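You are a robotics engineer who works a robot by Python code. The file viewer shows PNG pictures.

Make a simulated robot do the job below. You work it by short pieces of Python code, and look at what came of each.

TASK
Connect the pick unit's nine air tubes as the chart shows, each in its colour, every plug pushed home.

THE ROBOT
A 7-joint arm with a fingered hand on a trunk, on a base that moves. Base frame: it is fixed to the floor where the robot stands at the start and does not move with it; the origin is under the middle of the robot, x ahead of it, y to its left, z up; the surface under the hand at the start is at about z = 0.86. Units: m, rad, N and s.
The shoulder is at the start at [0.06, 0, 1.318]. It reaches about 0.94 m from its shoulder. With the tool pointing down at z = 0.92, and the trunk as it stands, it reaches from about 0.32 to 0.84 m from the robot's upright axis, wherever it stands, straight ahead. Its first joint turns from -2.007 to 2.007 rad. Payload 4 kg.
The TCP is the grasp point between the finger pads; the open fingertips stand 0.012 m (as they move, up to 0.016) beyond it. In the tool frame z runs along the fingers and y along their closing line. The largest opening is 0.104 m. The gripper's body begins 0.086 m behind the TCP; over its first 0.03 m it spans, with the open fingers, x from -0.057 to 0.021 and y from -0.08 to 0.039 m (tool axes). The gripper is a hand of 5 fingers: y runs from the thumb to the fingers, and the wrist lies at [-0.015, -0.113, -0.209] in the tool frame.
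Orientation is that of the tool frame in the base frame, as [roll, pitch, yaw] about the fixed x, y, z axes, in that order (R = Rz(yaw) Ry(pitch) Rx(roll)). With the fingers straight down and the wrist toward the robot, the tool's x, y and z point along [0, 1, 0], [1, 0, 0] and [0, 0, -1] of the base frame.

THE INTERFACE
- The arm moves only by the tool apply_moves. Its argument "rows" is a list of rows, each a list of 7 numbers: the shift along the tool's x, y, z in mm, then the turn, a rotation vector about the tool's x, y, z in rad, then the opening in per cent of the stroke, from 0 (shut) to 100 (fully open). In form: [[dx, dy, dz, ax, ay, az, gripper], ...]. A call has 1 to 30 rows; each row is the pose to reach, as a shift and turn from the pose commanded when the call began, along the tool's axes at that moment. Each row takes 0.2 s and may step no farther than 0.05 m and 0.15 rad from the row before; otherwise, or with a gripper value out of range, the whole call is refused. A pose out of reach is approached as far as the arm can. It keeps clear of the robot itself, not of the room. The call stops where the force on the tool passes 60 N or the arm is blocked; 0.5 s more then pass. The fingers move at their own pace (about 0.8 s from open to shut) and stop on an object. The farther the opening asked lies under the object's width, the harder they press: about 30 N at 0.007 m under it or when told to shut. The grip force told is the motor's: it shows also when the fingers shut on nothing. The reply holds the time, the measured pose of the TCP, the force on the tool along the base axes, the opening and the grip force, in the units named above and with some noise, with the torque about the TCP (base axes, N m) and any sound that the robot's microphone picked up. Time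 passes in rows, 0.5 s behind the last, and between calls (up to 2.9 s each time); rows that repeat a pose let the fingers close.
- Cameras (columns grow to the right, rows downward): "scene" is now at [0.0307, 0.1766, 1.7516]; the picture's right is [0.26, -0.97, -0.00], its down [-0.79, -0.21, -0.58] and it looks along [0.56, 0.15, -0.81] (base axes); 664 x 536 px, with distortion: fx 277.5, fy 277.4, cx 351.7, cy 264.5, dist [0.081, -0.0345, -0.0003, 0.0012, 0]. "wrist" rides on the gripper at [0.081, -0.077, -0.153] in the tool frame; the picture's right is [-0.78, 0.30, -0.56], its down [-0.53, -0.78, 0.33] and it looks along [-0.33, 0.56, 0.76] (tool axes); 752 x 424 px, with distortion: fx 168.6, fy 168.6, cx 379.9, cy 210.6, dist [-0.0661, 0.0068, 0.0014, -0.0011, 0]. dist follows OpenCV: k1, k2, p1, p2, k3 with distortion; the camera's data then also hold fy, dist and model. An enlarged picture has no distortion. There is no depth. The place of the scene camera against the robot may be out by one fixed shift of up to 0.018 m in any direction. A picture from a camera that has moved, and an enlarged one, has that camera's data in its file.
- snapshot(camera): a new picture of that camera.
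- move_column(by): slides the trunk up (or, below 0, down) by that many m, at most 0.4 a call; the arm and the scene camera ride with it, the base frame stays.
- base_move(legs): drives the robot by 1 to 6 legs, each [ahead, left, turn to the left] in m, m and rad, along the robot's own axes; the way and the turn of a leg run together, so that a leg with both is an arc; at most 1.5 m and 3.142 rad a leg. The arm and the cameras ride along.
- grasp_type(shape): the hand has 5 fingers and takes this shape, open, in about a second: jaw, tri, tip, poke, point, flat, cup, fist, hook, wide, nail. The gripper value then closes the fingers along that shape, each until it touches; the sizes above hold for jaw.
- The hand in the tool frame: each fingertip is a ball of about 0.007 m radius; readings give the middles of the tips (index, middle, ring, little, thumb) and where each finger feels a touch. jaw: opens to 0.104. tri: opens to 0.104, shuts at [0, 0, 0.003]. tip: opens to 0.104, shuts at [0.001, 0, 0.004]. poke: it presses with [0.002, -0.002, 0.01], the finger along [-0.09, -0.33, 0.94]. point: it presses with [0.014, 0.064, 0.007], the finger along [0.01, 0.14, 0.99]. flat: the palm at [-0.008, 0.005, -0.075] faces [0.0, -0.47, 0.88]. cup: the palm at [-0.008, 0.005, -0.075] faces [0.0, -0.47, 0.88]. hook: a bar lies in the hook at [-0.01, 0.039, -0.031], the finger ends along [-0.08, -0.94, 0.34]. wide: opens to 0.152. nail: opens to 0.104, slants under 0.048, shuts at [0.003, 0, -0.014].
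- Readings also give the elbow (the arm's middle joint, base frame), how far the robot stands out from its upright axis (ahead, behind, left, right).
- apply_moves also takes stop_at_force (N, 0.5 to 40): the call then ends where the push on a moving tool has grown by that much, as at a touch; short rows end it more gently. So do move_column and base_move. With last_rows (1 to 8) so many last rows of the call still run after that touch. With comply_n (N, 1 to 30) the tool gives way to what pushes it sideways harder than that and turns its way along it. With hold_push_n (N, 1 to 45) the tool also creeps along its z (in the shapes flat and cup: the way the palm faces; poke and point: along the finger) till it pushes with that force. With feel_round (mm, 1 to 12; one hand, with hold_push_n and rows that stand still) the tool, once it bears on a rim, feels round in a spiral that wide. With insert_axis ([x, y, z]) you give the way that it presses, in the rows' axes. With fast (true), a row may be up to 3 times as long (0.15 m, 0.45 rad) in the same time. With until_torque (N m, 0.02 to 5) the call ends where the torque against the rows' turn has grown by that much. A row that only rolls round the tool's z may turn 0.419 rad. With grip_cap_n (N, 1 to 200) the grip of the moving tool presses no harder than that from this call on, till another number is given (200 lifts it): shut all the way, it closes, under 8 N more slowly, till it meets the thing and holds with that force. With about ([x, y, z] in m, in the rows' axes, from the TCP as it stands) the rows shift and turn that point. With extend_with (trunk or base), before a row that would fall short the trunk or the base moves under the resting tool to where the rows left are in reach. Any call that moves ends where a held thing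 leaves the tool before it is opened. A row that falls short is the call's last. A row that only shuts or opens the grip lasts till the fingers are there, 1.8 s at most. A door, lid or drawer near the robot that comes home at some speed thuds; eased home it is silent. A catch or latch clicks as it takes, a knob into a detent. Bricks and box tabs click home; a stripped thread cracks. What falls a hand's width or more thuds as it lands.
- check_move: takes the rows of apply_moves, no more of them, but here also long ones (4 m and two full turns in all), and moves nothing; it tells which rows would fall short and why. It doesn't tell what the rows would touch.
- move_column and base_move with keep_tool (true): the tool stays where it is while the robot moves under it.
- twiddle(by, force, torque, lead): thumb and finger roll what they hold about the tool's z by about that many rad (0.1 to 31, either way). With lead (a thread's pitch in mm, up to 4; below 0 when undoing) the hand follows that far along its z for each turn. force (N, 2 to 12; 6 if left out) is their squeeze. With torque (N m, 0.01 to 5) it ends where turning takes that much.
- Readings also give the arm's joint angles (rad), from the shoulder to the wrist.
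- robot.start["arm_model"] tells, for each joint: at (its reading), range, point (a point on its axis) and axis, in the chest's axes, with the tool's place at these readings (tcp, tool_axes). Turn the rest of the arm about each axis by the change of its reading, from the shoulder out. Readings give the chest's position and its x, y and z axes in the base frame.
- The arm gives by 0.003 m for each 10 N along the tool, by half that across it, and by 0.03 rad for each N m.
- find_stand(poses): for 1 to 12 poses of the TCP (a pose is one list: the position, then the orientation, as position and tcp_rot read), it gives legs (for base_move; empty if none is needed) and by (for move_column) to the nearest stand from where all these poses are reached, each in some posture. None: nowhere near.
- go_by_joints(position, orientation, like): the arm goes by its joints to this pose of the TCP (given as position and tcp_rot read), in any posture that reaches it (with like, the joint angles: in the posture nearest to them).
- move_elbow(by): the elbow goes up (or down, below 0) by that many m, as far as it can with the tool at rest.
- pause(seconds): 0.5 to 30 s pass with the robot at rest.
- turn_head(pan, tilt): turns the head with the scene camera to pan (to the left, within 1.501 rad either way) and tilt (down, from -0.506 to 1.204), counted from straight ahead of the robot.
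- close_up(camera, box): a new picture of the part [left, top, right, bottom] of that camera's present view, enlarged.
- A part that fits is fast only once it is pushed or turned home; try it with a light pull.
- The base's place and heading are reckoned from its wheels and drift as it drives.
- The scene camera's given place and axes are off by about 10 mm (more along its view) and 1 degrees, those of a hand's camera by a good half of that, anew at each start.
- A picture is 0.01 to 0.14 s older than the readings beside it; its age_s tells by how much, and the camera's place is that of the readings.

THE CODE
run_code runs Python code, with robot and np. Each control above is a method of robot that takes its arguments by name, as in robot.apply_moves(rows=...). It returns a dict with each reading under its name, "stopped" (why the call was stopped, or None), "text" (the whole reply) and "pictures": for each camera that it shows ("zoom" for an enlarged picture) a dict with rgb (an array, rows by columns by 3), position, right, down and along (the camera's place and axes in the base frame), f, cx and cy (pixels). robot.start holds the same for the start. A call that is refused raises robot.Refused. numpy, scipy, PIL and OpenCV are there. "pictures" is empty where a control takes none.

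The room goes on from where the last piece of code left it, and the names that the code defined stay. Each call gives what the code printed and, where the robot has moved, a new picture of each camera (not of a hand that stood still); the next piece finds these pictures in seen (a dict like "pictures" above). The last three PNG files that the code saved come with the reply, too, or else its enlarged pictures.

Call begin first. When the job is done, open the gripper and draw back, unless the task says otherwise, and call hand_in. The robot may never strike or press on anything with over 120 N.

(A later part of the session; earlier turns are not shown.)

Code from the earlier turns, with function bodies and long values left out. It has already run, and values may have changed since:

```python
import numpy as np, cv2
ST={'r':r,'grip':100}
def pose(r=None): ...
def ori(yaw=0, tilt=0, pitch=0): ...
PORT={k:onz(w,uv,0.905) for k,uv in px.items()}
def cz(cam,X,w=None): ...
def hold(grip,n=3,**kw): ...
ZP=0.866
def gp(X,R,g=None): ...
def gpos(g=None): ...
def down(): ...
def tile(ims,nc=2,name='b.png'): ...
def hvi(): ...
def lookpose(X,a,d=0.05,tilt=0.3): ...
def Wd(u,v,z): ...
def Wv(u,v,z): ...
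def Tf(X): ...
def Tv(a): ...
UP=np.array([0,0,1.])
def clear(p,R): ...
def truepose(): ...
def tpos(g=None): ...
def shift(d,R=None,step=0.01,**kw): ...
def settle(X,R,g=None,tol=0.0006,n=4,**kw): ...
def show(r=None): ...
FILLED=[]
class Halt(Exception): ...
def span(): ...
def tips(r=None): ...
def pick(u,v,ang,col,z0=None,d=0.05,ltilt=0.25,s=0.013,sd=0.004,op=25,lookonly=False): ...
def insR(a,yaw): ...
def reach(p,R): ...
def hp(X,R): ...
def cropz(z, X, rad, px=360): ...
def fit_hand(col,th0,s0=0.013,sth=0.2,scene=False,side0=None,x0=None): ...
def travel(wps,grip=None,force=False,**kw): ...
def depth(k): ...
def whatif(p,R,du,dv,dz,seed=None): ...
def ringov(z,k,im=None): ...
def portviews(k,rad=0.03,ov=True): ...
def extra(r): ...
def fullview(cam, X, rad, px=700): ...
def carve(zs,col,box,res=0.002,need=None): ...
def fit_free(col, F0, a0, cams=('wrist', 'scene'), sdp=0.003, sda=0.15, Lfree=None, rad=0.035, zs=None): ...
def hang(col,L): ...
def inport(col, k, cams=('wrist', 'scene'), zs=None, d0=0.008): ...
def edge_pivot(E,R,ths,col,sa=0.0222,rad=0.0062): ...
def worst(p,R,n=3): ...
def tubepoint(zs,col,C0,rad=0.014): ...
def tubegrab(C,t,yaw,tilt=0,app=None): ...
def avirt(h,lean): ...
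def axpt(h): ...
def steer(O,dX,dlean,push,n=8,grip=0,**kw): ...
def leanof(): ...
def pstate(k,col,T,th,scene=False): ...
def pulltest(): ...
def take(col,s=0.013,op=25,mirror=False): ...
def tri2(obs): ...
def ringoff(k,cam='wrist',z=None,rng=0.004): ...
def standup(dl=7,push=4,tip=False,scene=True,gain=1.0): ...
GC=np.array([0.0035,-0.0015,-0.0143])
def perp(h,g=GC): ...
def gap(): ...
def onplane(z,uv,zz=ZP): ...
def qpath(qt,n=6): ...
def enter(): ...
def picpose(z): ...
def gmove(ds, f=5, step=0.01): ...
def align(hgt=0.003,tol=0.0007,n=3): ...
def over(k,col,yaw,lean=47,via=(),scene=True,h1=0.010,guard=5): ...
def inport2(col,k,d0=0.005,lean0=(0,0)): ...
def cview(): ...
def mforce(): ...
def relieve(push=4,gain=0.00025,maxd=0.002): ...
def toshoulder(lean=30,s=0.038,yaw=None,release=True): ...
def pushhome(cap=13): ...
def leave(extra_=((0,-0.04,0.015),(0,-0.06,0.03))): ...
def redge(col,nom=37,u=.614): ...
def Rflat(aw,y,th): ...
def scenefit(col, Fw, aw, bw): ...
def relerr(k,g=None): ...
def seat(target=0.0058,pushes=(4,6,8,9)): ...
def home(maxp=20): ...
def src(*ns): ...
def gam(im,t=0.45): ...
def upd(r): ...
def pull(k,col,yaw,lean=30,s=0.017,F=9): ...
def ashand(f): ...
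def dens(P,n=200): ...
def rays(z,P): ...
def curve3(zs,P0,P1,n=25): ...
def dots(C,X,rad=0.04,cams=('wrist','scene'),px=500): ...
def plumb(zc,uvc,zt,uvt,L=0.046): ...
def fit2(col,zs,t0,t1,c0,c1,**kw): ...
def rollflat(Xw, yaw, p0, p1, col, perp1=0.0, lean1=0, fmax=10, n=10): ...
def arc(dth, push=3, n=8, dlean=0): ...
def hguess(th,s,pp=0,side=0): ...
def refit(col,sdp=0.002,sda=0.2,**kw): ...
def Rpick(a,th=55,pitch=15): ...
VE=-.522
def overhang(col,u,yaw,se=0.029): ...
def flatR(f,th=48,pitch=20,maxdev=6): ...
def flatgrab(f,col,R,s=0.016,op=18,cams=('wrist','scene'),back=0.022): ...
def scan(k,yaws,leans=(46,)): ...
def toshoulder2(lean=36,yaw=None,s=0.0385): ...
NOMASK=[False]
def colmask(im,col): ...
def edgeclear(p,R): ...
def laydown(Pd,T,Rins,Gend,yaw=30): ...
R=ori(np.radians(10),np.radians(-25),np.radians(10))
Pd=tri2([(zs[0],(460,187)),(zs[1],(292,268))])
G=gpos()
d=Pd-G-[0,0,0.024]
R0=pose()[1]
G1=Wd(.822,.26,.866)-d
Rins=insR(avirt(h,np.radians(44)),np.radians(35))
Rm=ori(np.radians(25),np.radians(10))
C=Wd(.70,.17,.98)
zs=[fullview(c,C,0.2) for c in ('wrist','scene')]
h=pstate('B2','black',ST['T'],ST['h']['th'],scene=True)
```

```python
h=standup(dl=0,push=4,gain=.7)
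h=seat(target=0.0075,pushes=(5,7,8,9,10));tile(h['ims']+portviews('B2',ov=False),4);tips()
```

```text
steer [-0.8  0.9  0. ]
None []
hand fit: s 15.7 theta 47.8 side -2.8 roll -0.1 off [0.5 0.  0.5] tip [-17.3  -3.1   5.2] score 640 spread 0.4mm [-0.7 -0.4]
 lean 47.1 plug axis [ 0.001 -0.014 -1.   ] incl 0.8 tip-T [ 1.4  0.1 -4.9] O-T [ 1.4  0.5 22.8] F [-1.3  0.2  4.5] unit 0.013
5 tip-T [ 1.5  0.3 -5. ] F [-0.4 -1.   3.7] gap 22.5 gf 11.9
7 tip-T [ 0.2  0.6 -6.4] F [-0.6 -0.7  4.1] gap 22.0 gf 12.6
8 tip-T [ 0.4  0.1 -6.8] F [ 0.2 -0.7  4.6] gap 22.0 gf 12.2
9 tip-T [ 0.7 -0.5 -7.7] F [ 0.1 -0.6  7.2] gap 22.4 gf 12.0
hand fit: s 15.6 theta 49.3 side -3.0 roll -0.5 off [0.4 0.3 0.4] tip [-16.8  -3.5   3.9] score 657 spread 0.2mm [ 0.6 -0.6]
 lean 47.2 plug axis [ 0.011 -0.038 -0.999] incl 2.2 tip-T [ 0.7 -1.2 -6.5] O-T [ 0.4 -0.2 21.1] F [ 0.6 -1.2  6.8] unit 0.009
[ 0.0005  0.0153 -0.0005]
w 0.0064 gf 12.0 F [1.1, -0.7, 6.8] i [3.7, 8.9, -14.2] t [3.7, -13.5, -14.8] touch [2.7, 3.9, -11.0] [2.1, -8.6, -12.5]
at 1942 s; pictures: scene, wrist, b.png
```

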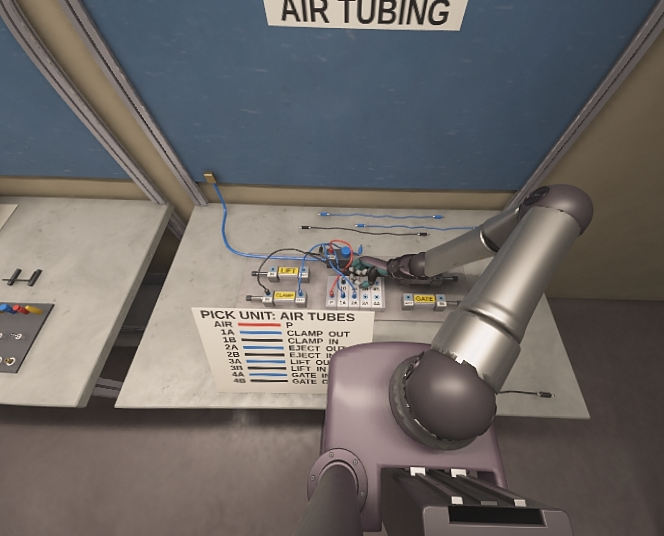

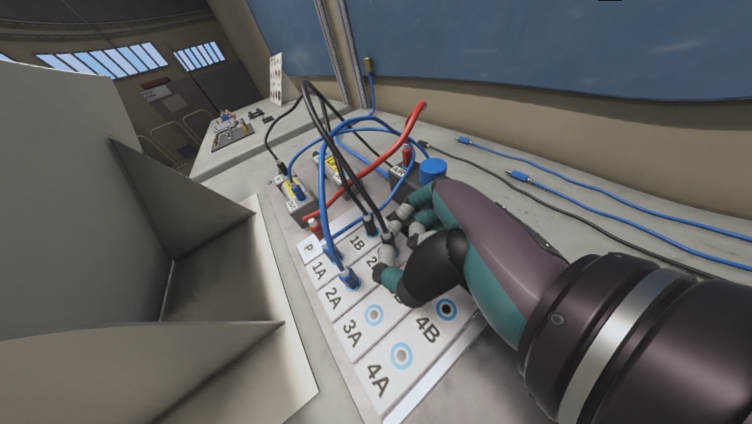

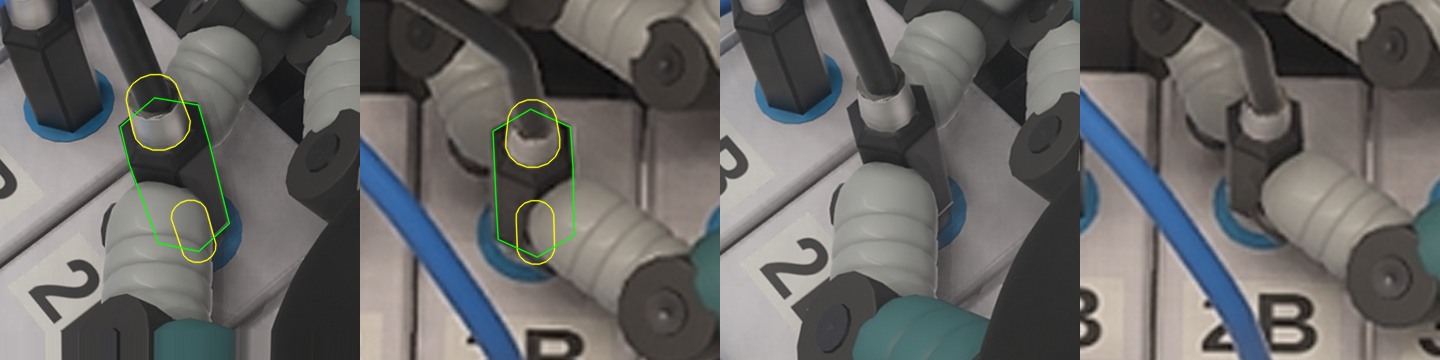

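```python
r=hold(0,3,hold_push_n=10,insert_axis=down());print((Tv(tpos(h['tip'])-ST['T'])*1000).round(1),Tv(mforce()))
f=toshoulder2(lean=34,yaw=35);ok=pushhome();print(ok);show()
```

```text
[ 1.2 -0.7 -8.2] [-0.0358 -0.7014  8.26  ]
B2 depth 7.6 mm, top leans u 0.1 v 0.2 deg, roll -4, off [ 0.9 -0.6] score 766
{'chart': 0.076, 'wall': 0.289, 'table': 0.091, 'unit': 0.032, 'plugs': 0.018}
B2 depth 4.4 mm, top leans u -0.8 v 0.8 deg, roll -3, off [-0.5 -0.6] score 473
corr [-1.8 -0.6 -0.3]
w 0.0 gf 12.9 F [0.3, -0.2, -0.1] i [5.0, 4.9, -12.7] t [3.2, -11.0, -15.4] touch None None 
gap 16.227754003558225
4 None [] gap 16.0 [ 1.  -0.2 42.2] [-0.5  0.4  4. ]
8 None [] gap 16.0 [ 1.7  1.1 40.4] [-0.5  0.4  6.7]
12 None [] gap 16.3 [ 1.3  1.1 38.9] [0.4 0.5 9.1]
15 None [] gap 16.3 [ 1.9  0.5 39.2] [-1.  -1.  11.8]
  !! 1956.9 heard: snap
18 None ['heard: snap'] gap 16.3 [-0.1  0.5 32.7] [ 0.2 -0.  10.8]
w 0.0014 gf 13.4 F [0.2, 0.1, 10.8] i [5.4, 4.8, -13.9] t [2.5, -11.1, -16.3] touch None None 
True
G [0.6034 0.1245 0.9489] F [0.2, 0.1, 10.8] elbow [ 0.503 -0.219  1.393] arm-chart 0.123 q [0.693, 1.333, 0.609, 1.923, 1.201, 0.26, -2.096]
at 1957 s; pictures: scene, wrist, a.png, b.png
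```

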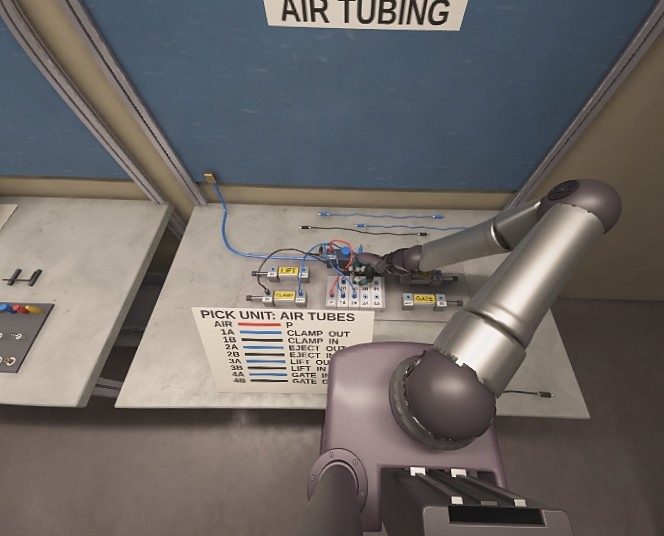

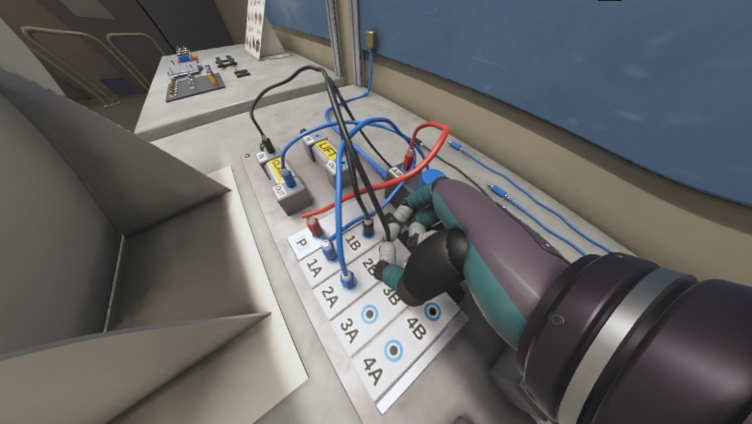

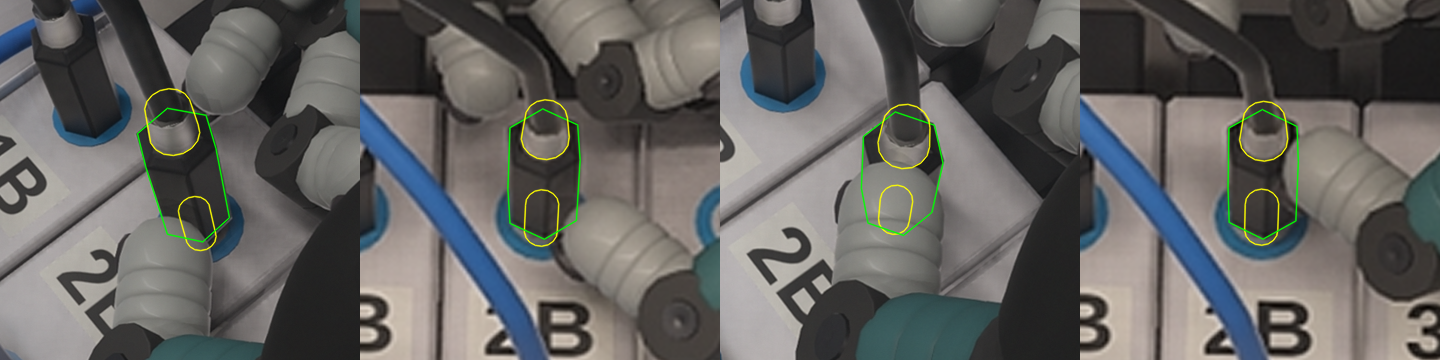

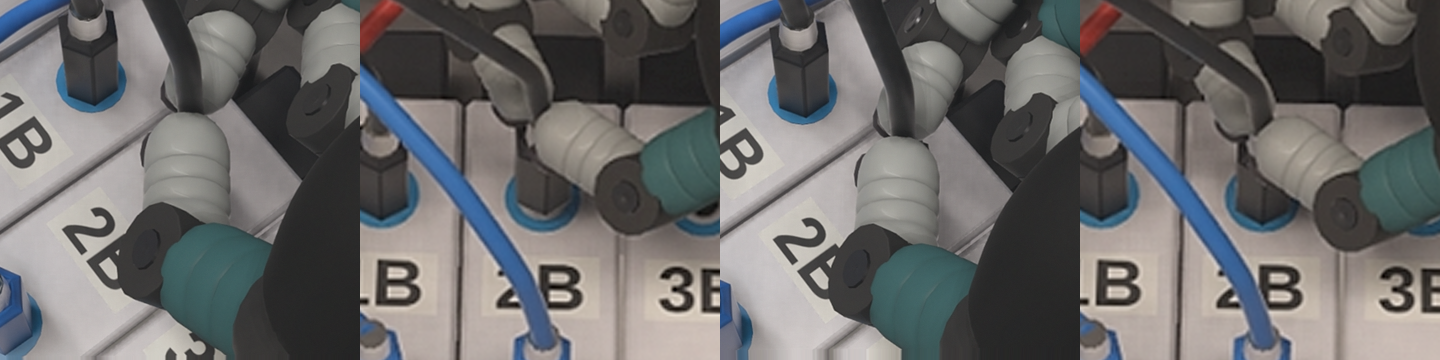

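```python
leave(extra_=((0.01,-0.04,0.01),(0.01,-0.05,0.04),(0,-0.03,0.08)))
print(FILLED)
C=Wd(.68,.24,.94)
z1=fullview('scene',C,0.17);z2_=fullview('wrist',C,0.17);tile([gam(z1['rgb'],.5),gam(z2_['rgb'],.5)])
```

```text
G [ 0.6344 -0.0141  1.0825] F [0.6, -0.8, 0.2] elbow [ 0.443 -0.171  1.541] arm-chart 0.224 q [0.7, 0.85, 0.314, 1.864, 0.873, 0.822, -1.606] 
['AIR', 'P', 'CO', 'A1', 'CI', 'B1', 'A2', 'B2']
at 1970 s; pictures: scene, wrist, b.png
```

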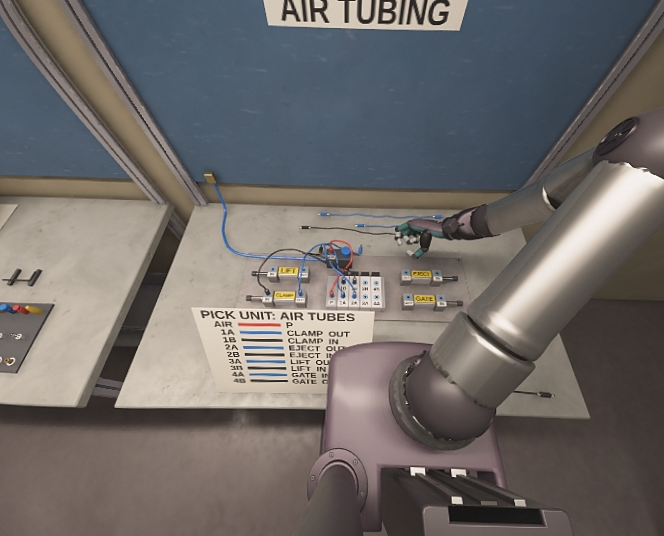

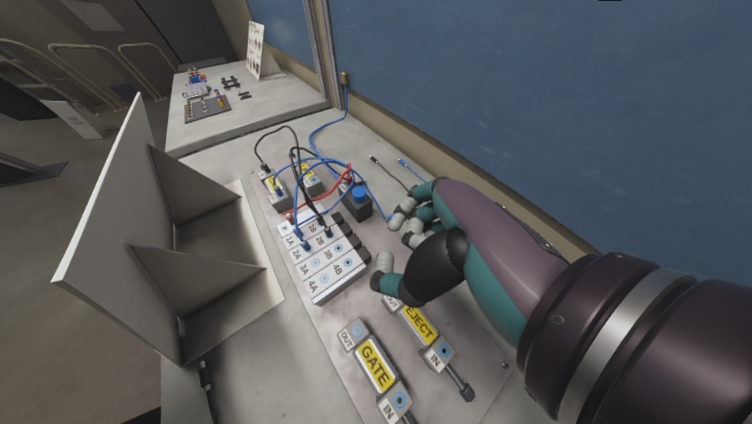

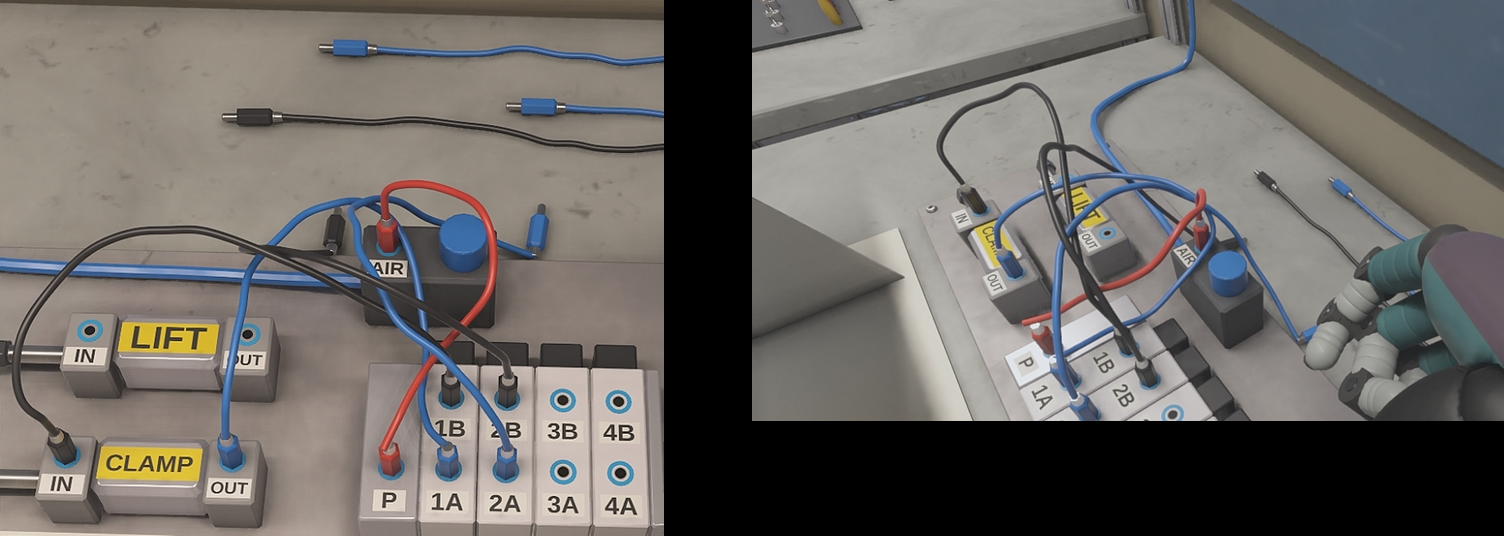

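```python
def flatgrab(f,col,R,s=0.015,op=18,cams=('wrist','scene'),back=0.022,pp=-0.0012,cap=12):
    n=R@np.array([0,0,1.]);n=n-f['aw']*(n@f['aw']);n/=np.linalg.norm(n);X=f['Fw']-s*f['aw']-pp*n;print(clear(*gp(X,R,GC)),'reach %.3f'%reach(*gp(X,R,GC)))
    travel([gp(X-back*n,R,GC)],grip=op,step=0.012,stop_at_force=4)
    settle(X-0.005*n,R,g=GC,stop_at_force=3,n=2)
    f2=fit_free(col,f['Fw'],f['aw'],sdp=0.0012,sda=0.04,cams=cams);ims=f2['ims'];d=(f2['Fw']-s*f2['aw'])-(f['Fw']-s*f['aw']);print('moved',(Tv(d)*1000).round(1))
    if np.linalg.norm(d)>0.005: tile(ims);raise Halt('plug moved')
    d-=f['aw']*(d@f['aw'])*0.7;X=X+d
    settle(X,R,g=GC,stop_at_force=3,n=3,tol=0.0005);print('G-X',(Tv(tpos(GC)-X)*1000).round(1));show()
    hold(0,4,grip_cap_n=8);hold(0,2);tips();hold(0,3,grip_cap_n=cap);tips()
    if not span(): tile(ims+[hvi()],4);raise Halt('no hold')
    pt,Rt=truepose();a=Rt.T@f['aw'];h=fit_hand(col,float(np.arctan2(-a[0],a[2])),s0=s,sth=0.1,scene='scene' in cams);ST['h']=h;print(np.round(perp(h),4));tile(ims+(h['ims'] if 'scene' in cams else [h['im']]),4);return h
def overhang(col,u,yaw,se=0.029):
    h=ST['h'];O=axpt(h);a=h['a'];R=ori(np.radians(yaw),min(h['th']-np.pi/2,0.08))
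    s=(h['F']-O)@a;X=Wd(u,VE-(se-s)*np.cos(np.radians(yaw)),.8642)
    settle(X+[0,0,0.005],R,g=O,stop_at_force=3,n=2)
    r=shift(np.array([0,0,-0.005]),step=0.001,stop_at_force=1.5);print((r['stopped'] or '')[:20],(Tv(tpos(O)-X)*1000).round(1))
    pt,Rt=truepose();Fw,aw=pt+Rt@h['F'],Rt@h['a']
    hold(22,4);shift(np.array([0,0,0.02]),step=0.008);shift(Wv(-.008,-.006,0.006));hold(40,3)
    aw=aw*[1,1,0]-0.14*UP;aw/=np.linalg.norm(aw);Fw=Fw*[1,1,0]+[0,0,.8585];NOMASK[0]=True
    try: f=fit_free(col,Fw,aw,sdp=0.002,sda=0.1)
    finally: NOMASK[0]=False
    print('F',Tf(f['Fw']),'a',Tv(f['aw']).round(3),'b',Tv(f['bw']).round(2));tile(f['ims'],4);return f
a=Wv(0,-1,0);lp=lookpose(Wd(.875,-.355,ZP),a,0.05,0.25);print(clear(*lp),reach(*lp))
travel([gp(Wd(.72,-.2,1.08),ori(np.radians(15),np.radians(20))),(lp[0]+[0,0,0.08],lp[1])],grip=45,step=0.03);show()
pick(.875,-.355,-90,'blue',lookonly=True,sd=0.006);show();F,a,b=ST['lk'];print(Tf(F),Tv(a))
```

```text
{'chart': 0.469, 'wall': 0.057, 'table': 0.045, 'unit': 0.112, 'plugs': 0.437} 0.6804777107220061
G [ 0.8568 -0.3414  0.9896] F [0.2, -0.5, 0.7] elbow [ 0.511 -0.221  1.364] arm-chart 0.215 q [0.679, 1.414, -0.002, 0.721, 0.846, 0.789, -1.147] 
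fit mid [ 0.8777 -0.3557  0.866 ] ang -89.8 el 0.0 score 0.94 446
G [ 0.8561 -0.344   0.9123] F [-0.1, 0.4, 0.8] elbow [ 0.511 -0.227  1.289] arm-chart 0.201 q [0.693, 1.627, 0.021, 0.527, 0.841, 0.773, -1.173] 
[ 0.8778 -0.3687  0.866 ] [ 0.0038 -1.      0.    ]
at 1977 s; pictures: scene, wrist, b.png
```

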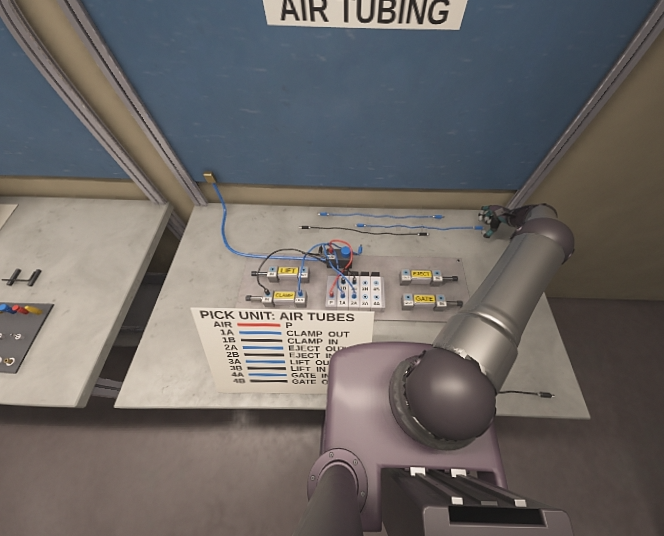

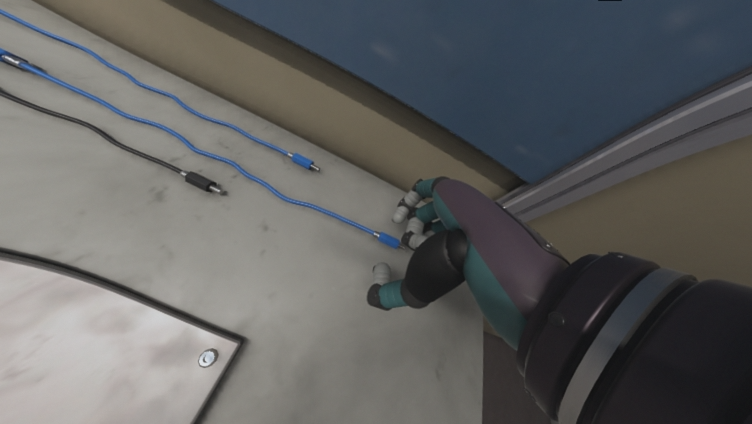

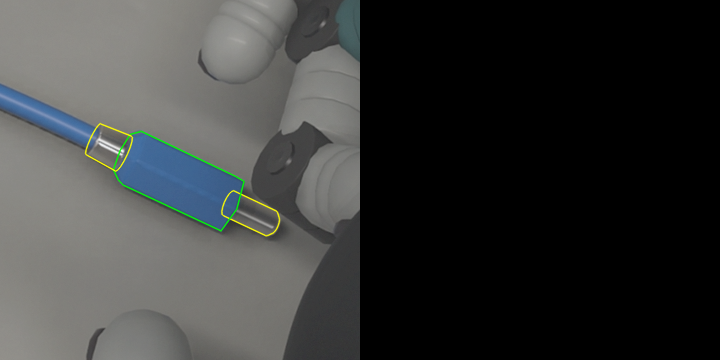

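```python
ims=take('blue');h=ST['h'];print(np.round(perp(h),4))
gmove([(0,0,0.02)],f=4);O=axpt(h)
travel([gp(Wd(.80,-.43,.90),ori(np.radians(-10),0),O),gp(Wd(.70,-.47,.90),ori(np.radians(-15),0),O),gp(Wd(.68,VE-.016,.877),ori(np.radians(-10),0),O)],step=0.02,stop_at_force=4);show();C=tpos(O)
h=fit_hand('blue',h['th'],s0=h['s']);ST['h']=h
tile([h['im'],gam(cropz(cz('wrist',C),C,0.05)['rgb']),gam(cropz(cz('scene',C),C,0.05)['rgb'])],4)
```

```text
w 0.0086 gf 5.3 F [-1.5, -0.2, 3.2] i [2.7, 9.6, -13.7] t [3.4, -14.4, -15.3] touch [3.6, 7.0, -12.0] [3.7, -7.7, -13.7] 
G-C [-1.  -0.5  1.3]
w 0.0077 gf 4.9 F [-0.6, 1.4, -0.3] i [4.6, 9.8, -14.0] t [2.5, -13.7, -14.8] touch [3.6, 5.4, -12.2] [2.5, -7.6, -12.9] 
w 0.006 gf 8.0 F [-0.6, -1.2, -0.8] i [4.3, 9.1, -12.7] t [2.5, -13.7, -14.8] touch [2.4, 4.4, -9.9] [2.0, -7.8, -9.8] 
hand fit: s 12.6 theta 98.7 side -0.7 roll 28.7 off [-0.6 -0.2  3.8] tip [-21.5  -2.8 -13.7] score 587 spread 0.0mm 
[ 0.0044  0.0127 -0.001 ]
G [ 0.6831 -0.5399  0.8813] F [0.0, -0.3, 0.5] elbow [ 0.417 -0.307  1.293] arm-chart 0.222 q [1.049, 1.621, 0.073, 0.616, 0.77, 0.618, -1.466] 
hand fit: s 12.2 theta 100.7 side -3.3 roll 28.5 off [-0.7 -0.6  4.1] tip [-21.3  -4.4 -14.6] score 504 spread 0.1mm
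at 2002 s; pictures: scene, wrist, b.png
```

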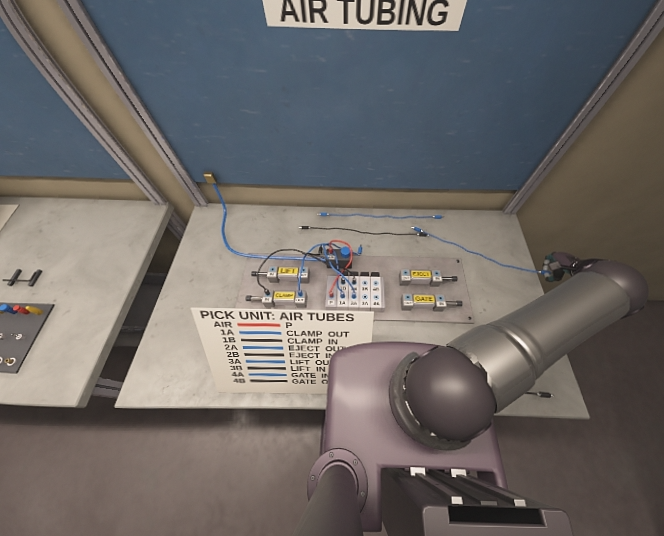

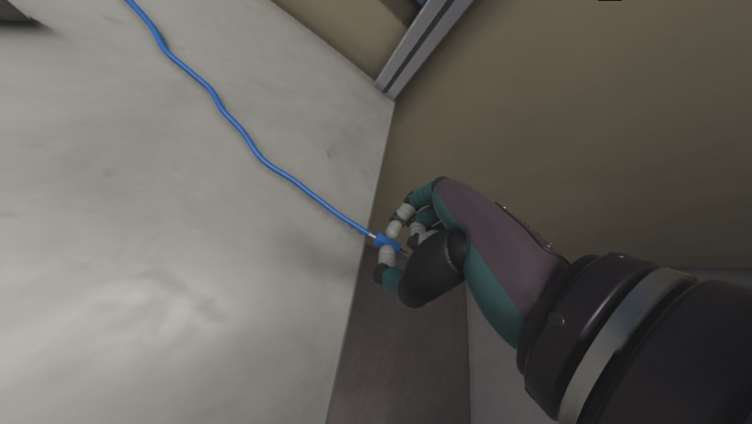

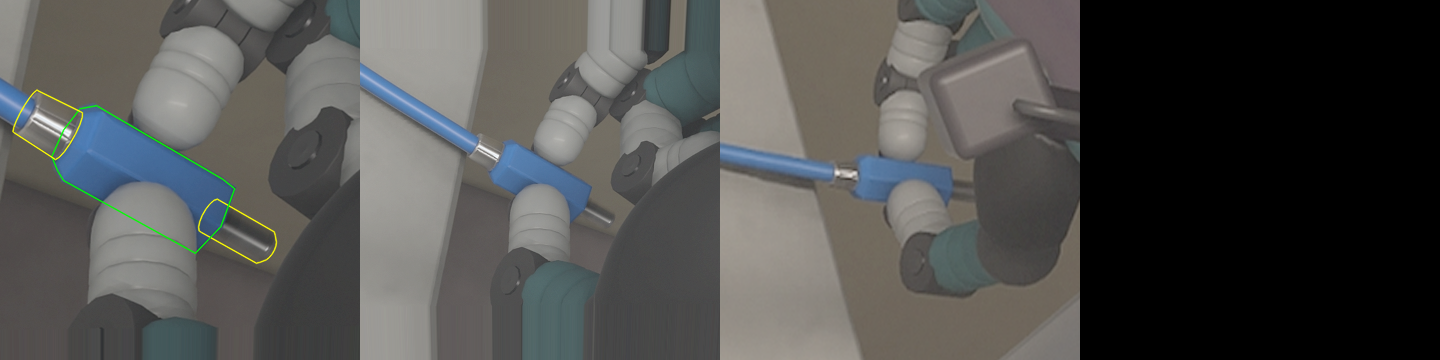

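```python
FP=overhang('blue',.68,-14);show()
for pitch in (20,-20):
    R=flatR(FP,44,pitch,maxdev=8);print(edgeclear(*gp(FP['Fw']-0.015*FP['aw'],R,GC)))
```

```text
stopped in row 6: th [0.4 0.  1.8]
free fit: tip [ 0.6725 -0.5603  0.8656] axis [-0.28 -0.96 -0.05] Lfree 37.5 score 1003 spread 0.2
F [ 0.6759 -0.5488  0.8662] a [-0.281 -0.959 -0.048] b [ 0.46 -0.18  0.87]
G [ 0.6747 -0.5451  0.8968] F [-0.3, 0.3, -0.1] elbow [ 0.409 -0.312  1.301] arm-chart 0.223 q [1.075, 1.599, 0.07, 0.618, 0.773, 0.675, -1.379] 
flat pitch 30, used 22
[(3, 0.001), (1, 0.009)]
flat pitch -30, used -22
[(24, -0.0092), (6, -0.009)]
at 2010 s; pictures: scene, wrist, b.png
```

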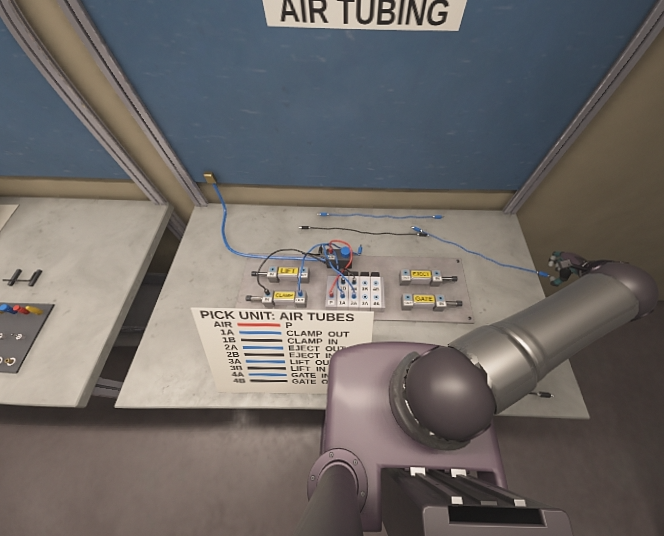

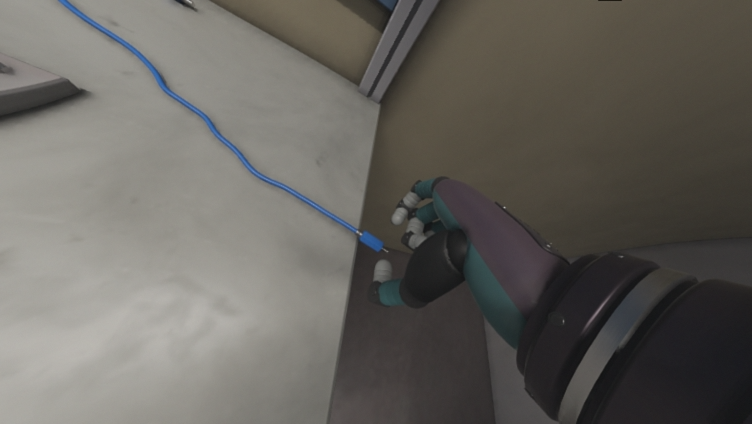

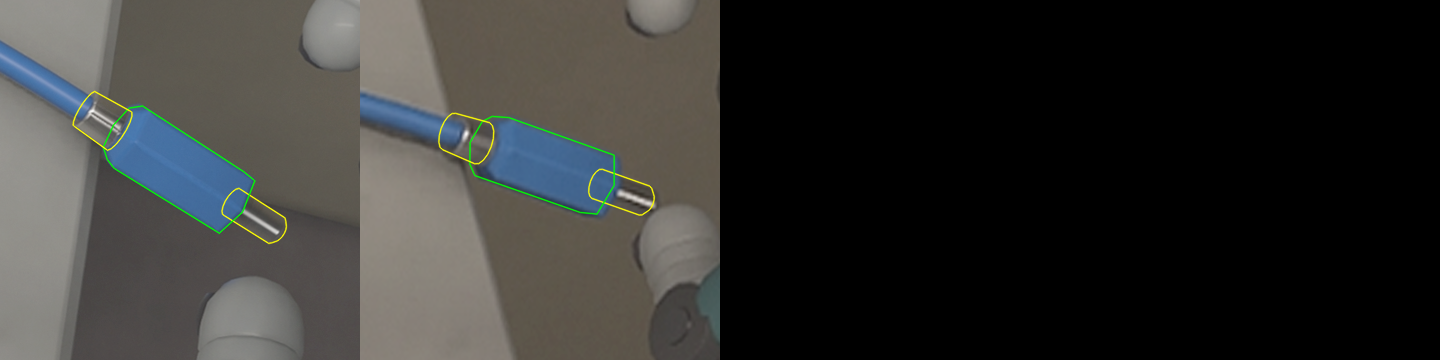

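```python
R=flatR(FP,48,19,maxdev=11);X=FP['Fw']-0.015*FP['aw'];print(edgeclear(*gp(X-[0,0,0.002],R,GC)))
travel([gp(X+[0,0,0.04],pose()[1],GC),gp(X+[0,0,0.04],R,GC)],grip=20,step=0.012,stop_at_force=4);show()
h=flatgrab(FP,'blue',R,s=0.015)
```

```text
flat pitch 30, used 19
[(3, 0.0027), (1, 0.0068)]
G [ 0.6826 -0.5344  0.9064] F [0.0, 0.0, -0.7] elbow [ 0.547 -0.178  1.329] arm-chart 0.198 q [0.518, 1.518, -0.569, 0.96, 0.606, 0.18, -1.03] 
{'chart': 0.483, 'wall': 0.221, 'table': -0.013, 'unit': 0.099, 'plugs': 0.458} reach 0.637
free fit: tip [ 0.673  -0.5622  0.8641] axis [-0.28 -0.96 -0.05] Lfree 12.2 score 391 spread 0.1
moved [ 0.5 -2.  -1.6]
G-X [-0.3 -1.8  1.6]
G [ 0.6825 -0.5388  0.865 ] F [-0.3, -0.2, 0.1] elbow [ 0.545 -0.18   1.286] arm-chart 0.187 q [0.527, 1.642, -0.614, 0.84, 0.606, 0.187, -0.958] 
w 0.008 gf 7.8 F [-0.3, 0.7, 0.3] i [4.0, 9.7, -13.9] t [3.0, -13.4, -16.4] touch [1.9, 4.2, -13.3] [1.6, -7.0, -13.1] 
w 0.0073 gf 12.2 F [0.1, -0.1, 1.6] i [5.1, 10.4, -14.5] t [3.0, -13.4, -16.4] touch [2.5, 4.8, -12.2] [1.9, -6.6, -13.8] 
hand fit: s 13.9 theta 49.4 side -0.8 roll 10.0 off [-0.4  0.4 -0.5] tip [-16.1  -1.5   0.9] score 288 spread 0.1mm [-0.2 -0.8]
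[-0.0011  0.0128  0.0004]
at 2022 s; pictures: scene, wrist, b.png
```

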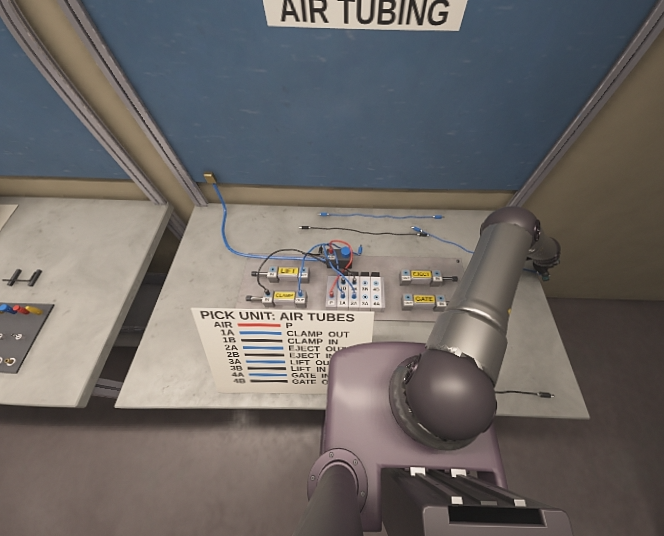

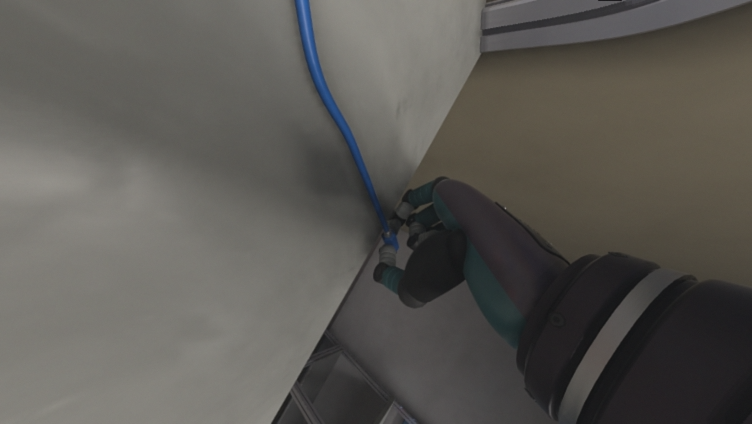

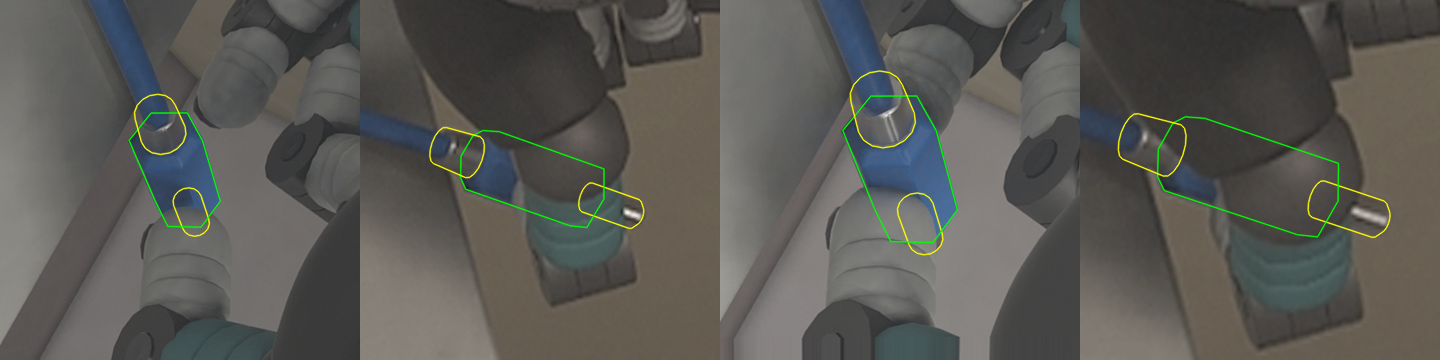

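```python
gmove([(0,0,0.03)],f=4)
R=ori(np.radians(10),np.radians(-20),np.radians(10))
travel([gp(Wd(.72,-.44,1.05),R),gp(Wd(.79,-.30,1.26),R),gp(Wd(.82,-.20,1.37),R),gp(Wd(.83,.05,1.37),R),gp(Wd(.83,.25,1.36),ori(np.radians(20),np.radians(-15),np.radians(5)))],step=0.035);tips();upd(robot.pause(seconds=1.5));show()
C=Wd(.80,.33,.96)
zs=[fullview(c,C,0.14) for c in ('wrist','scene')];tile([gam(z['rgb'],0.5) for z in zs],2)
```

```text
w 0.0068 gf 12.0 F [0.2, 0.3, -0.1] i [3.8, 9.5, -13.8] t [3.2, -13.3, -15.5] touch [3.1, 3.9, -13.1] [3.3, -8.1, -13.7] 
G [0.8282 0.2474 1.3578] F [0.5, -0.5, 0.0] elbow [0.396 0.13  1.595] arm-chart 0.223 q [-0.703, 0.616, -0.407, 1.096, -0.042, 0.908, 0.023]
at 2036 s; pictures: scene, wrist, b.png
```

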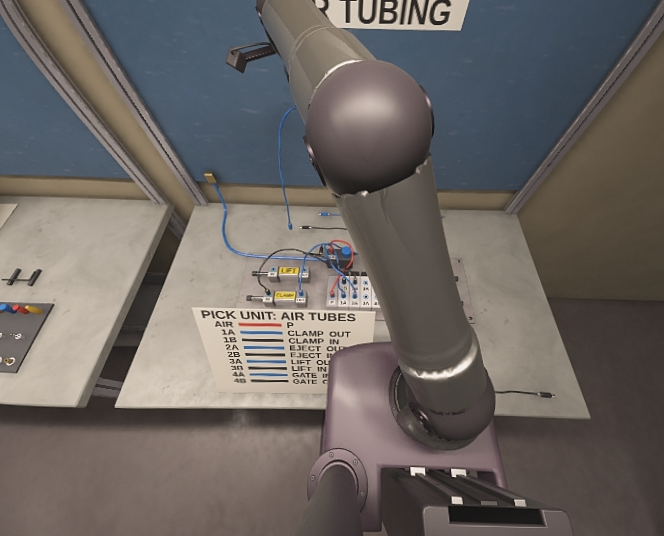

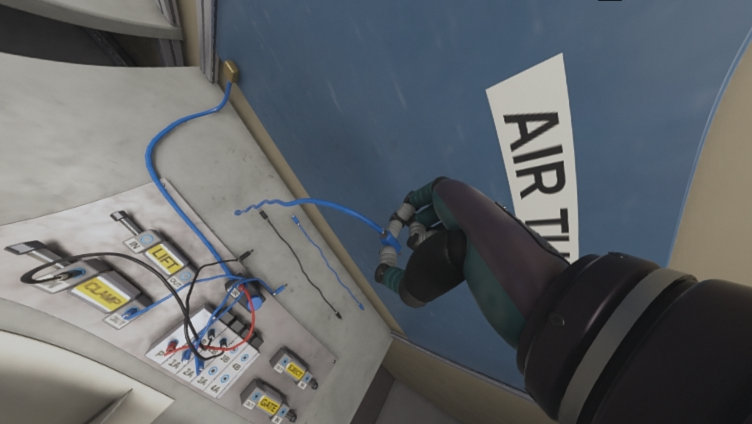

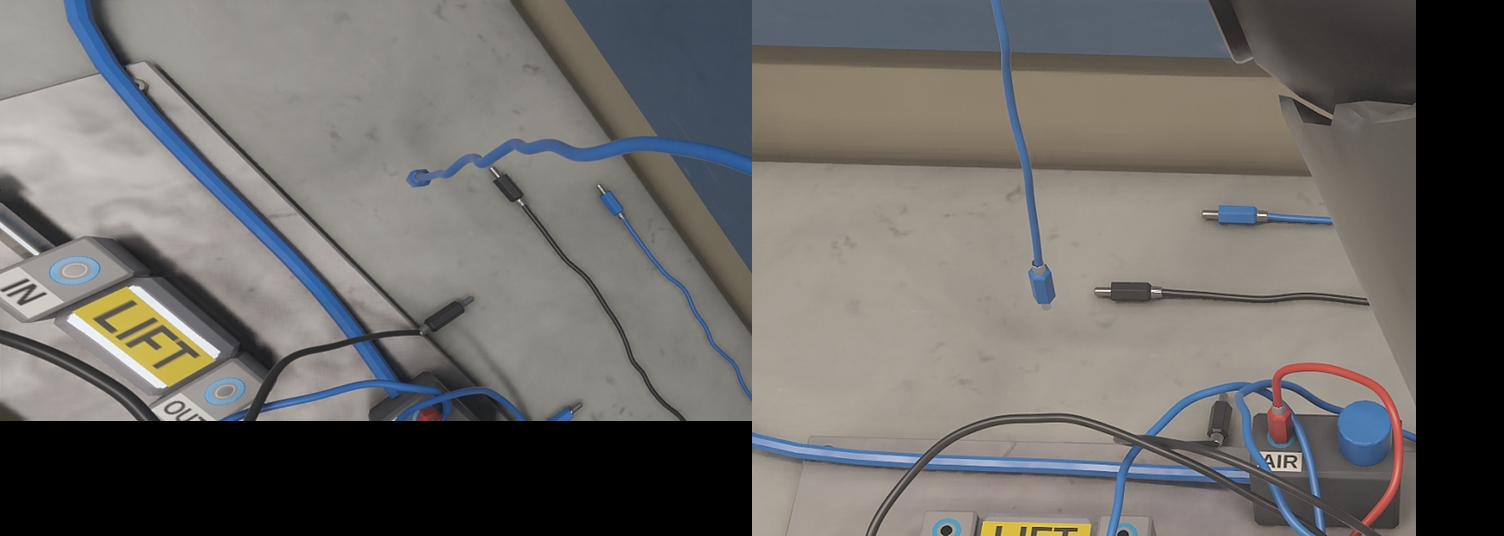

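```python
Pd=tri2([(zs[0],(417,178)),(zs[1],(291,285))]);print(Tf(Pd))
G=gpos();d=Pd-G-[0,0,0.024];R0=pose()[1];G1=Wd(.835,.38,.866)-d;print('hang',Tv(d),'G1',Tf(G1))
h=ST['h'];Rins=insR(avirt(h,np.radians(45)),np.radians(32));Rm=ori(np.radians(28),np.radians(5))
travel([gp(G1+[0,0,0.03],R0),gp(G1-[0,0,0.004],R0),gp(G1+Wv(-.05,0,-.03),R0)],step=0.025,stop_at_force=4);show()
travel([gp(Wd(.68,.18,1.17),Rm),gp(Wd(.62,.10,1.10),ori(np.radians(30),np.radians(25))),gp(Wd(.575,.05,1.04),Rins)],step=0.02,stop_at_force=4);tips();show()
h=fit_hand('blue',h['th']+0.05,s0=h['s'],scene=True);ST['h']=h;print(np.round(perp(h),4));scan('A3',(20,30,40),(45,))
C=Wd(.68,.20,.98)
zs=[fullview(c,C,0.2) for c in ('wrist','scene')];tile([gam(z['rgb'],0.5) for z in zs],2);tile(h['ims'],2,'a.png')
```

```text
[0.7977 0.3598 0.9522]
hang [-0.0305  0.1124 -0.4296] G1 [0.8655 0.2676 1.2956]
G [0.8169 0.2687 1.2659] F [0.2, -0.6, -0.2] elbow [0.399 0.153 1.581] arm-chart 0.223 q [-0.773, 0.682, -0.421, 1.274, -0.068, 0.689, 0.126] 
w 0.0063 gf 12.1 F [1.3, -0.2, -0.4] i [4.6, 9.5, -13.7] t [4.4, -12.0, -15.2] touch [5.3, 5.1, -13.8] [4.3, -6.5, -14.9] 
G [0.5744 0.0505 1.0384] F [1.3, -0.2, -0.4] elbow [ 0.374 -0.314  1.403] arm-chart 0.184 q [1.171, 1.304, 0.846, 2.021, 0.161, 0.447, -1.112] 
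hand fit: s 14.4 theta 75.2 side -2.0 roll 3.8 off [0.  0.2 0.1] tip [-21.   -2.   -7.6] score 847 spread 0.0mm [ 0.  -0.1]
[0.0002 0.0134 0.0004]
20 45 ins -0.003 0.006 0.034 | shoulder 0.027 0.015 0.012
30 45 ins -0.003 -0.001 0.049 | shoulder 0.027 0.012 0.024
40 45 ins -0.003 -0.003 0.065 | shoulder 0.027 0.012 0.038
at 2068 s; pictures: scene, wrist, b.png, a.png
```

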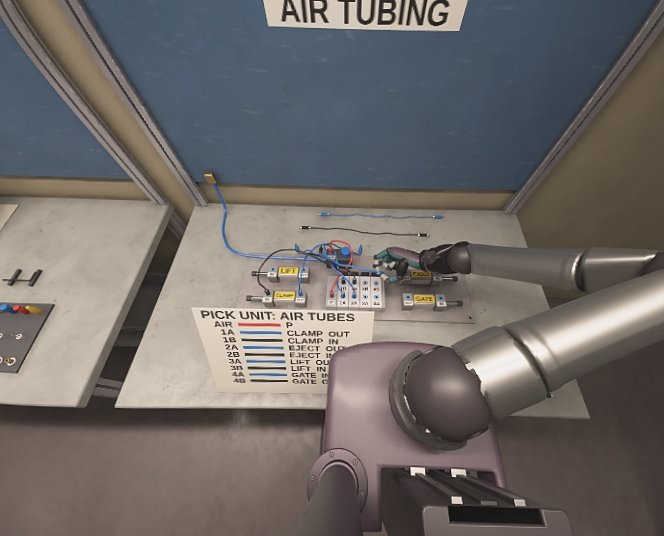

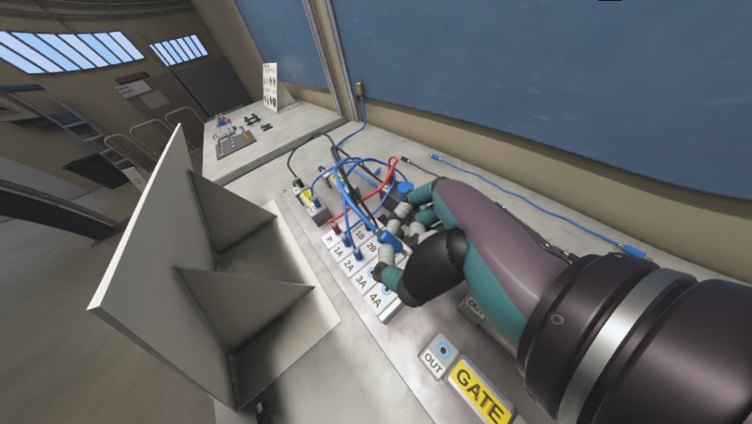

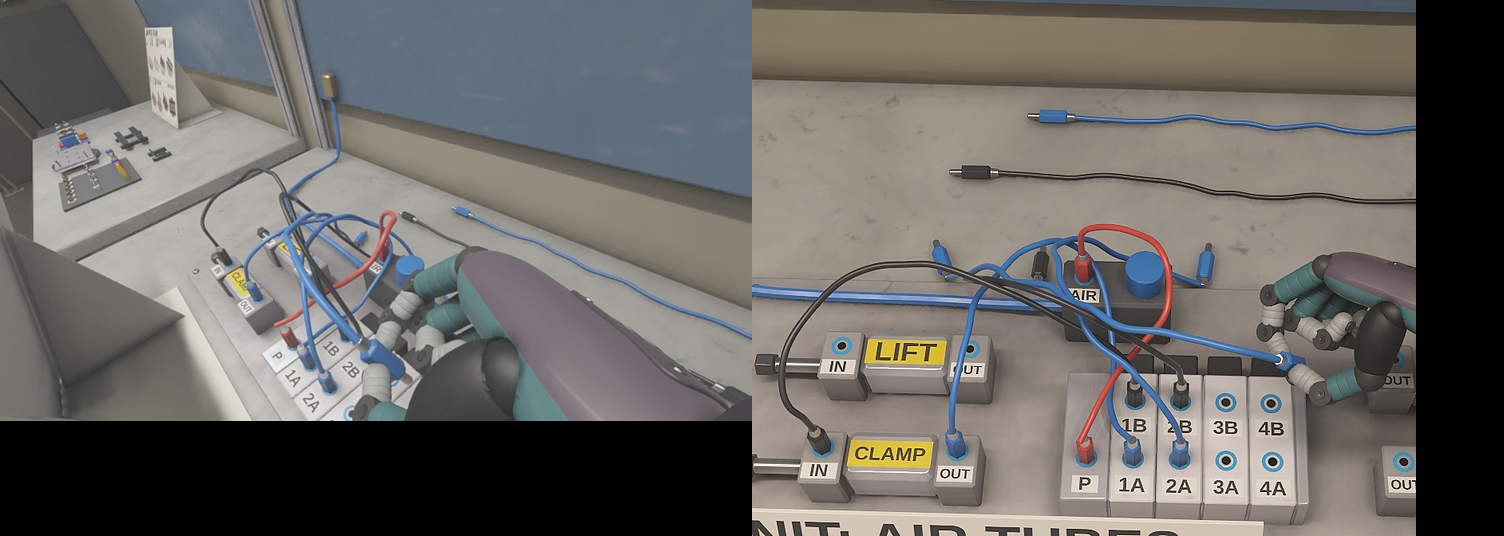

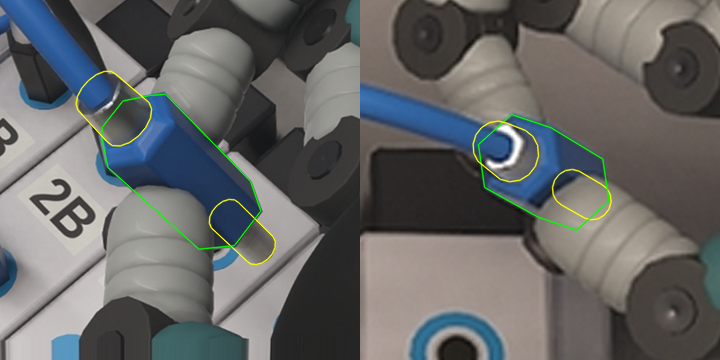

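```python
for yaw in (15,25,35):
    for lean in (50,56,62):
        R=insR(avirt(h,np.radians(lean)),np.radians(yaw));P=hp(PORT['B4']+[0,0,-0.003],R);c=clear(*P);print(yaw,lean,c,worst(*P,2))
```

```text
15 50 {'chart': 0.098, 'wall': 0.31, 'table': 0.052, 'unit': 0.006, 'plugs': 0.044} [(0, 13, 0.0056), (0, 12, 0.0078)]
15 56 {'chart': 0.115, 'wall': 0.309, 'table': 0.047, 'unit': 0.002, 'plugs': 0.047} [(0, 13, 0.0024), (0, 14, 0.0053)]
15 62 {'chart': 0.132, 'wall': 0.308, 'table': 0.042, 'unit': -0.001, 'plugs': 0.049} [(0, 13, -0.001), (0, 14, 0.0028)]
25 50 {'chart': 0.115, 'wall': 0.303, 'table': 0.052, 'unit': 0.006, 'plugs': 0.041} [(0, 13, 0.0056), (0, 14, 0.0078)]
25 56 {'chart': 0.133, 'wall': 0.302, 'table': 0.047, 'unit': 0.003, 'plugs': 0.044} [(0, 13, 0.0025), (0, 14, 0.0047)]
25 62 {'chart': 0.152, 'wall': 0.301, 'table': 0.042, 'unit': -0.001, 'plugs': 0.046} [(0, 13, -0.0007), (0, 14, 0.0018)]
35 50 {'chart': 0.132, 'wall': 0.293, 'table': 0.052, 'unit': 0.006, 'plugs': 0.035} [(0, 13, 0.0062), (0, 16, 0.0073)]
35 56 {'chart': 0.151, 'wall': 0.291, 'table': 0.047, 'unit': 0.004, 'plugs': 0.038} [(0, 13, 0.0036), (0, 14, 0.0044)]
35 62 {'chart': 0.17, 'wall': 0.29, 'table': 0.042, 'unit': 0.001, 'plugs': 0.04} [(0, 14, 0.0009), (0, 13, 0.0011)]
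at 2068 s; pictures: none, as the robot has not moved
```

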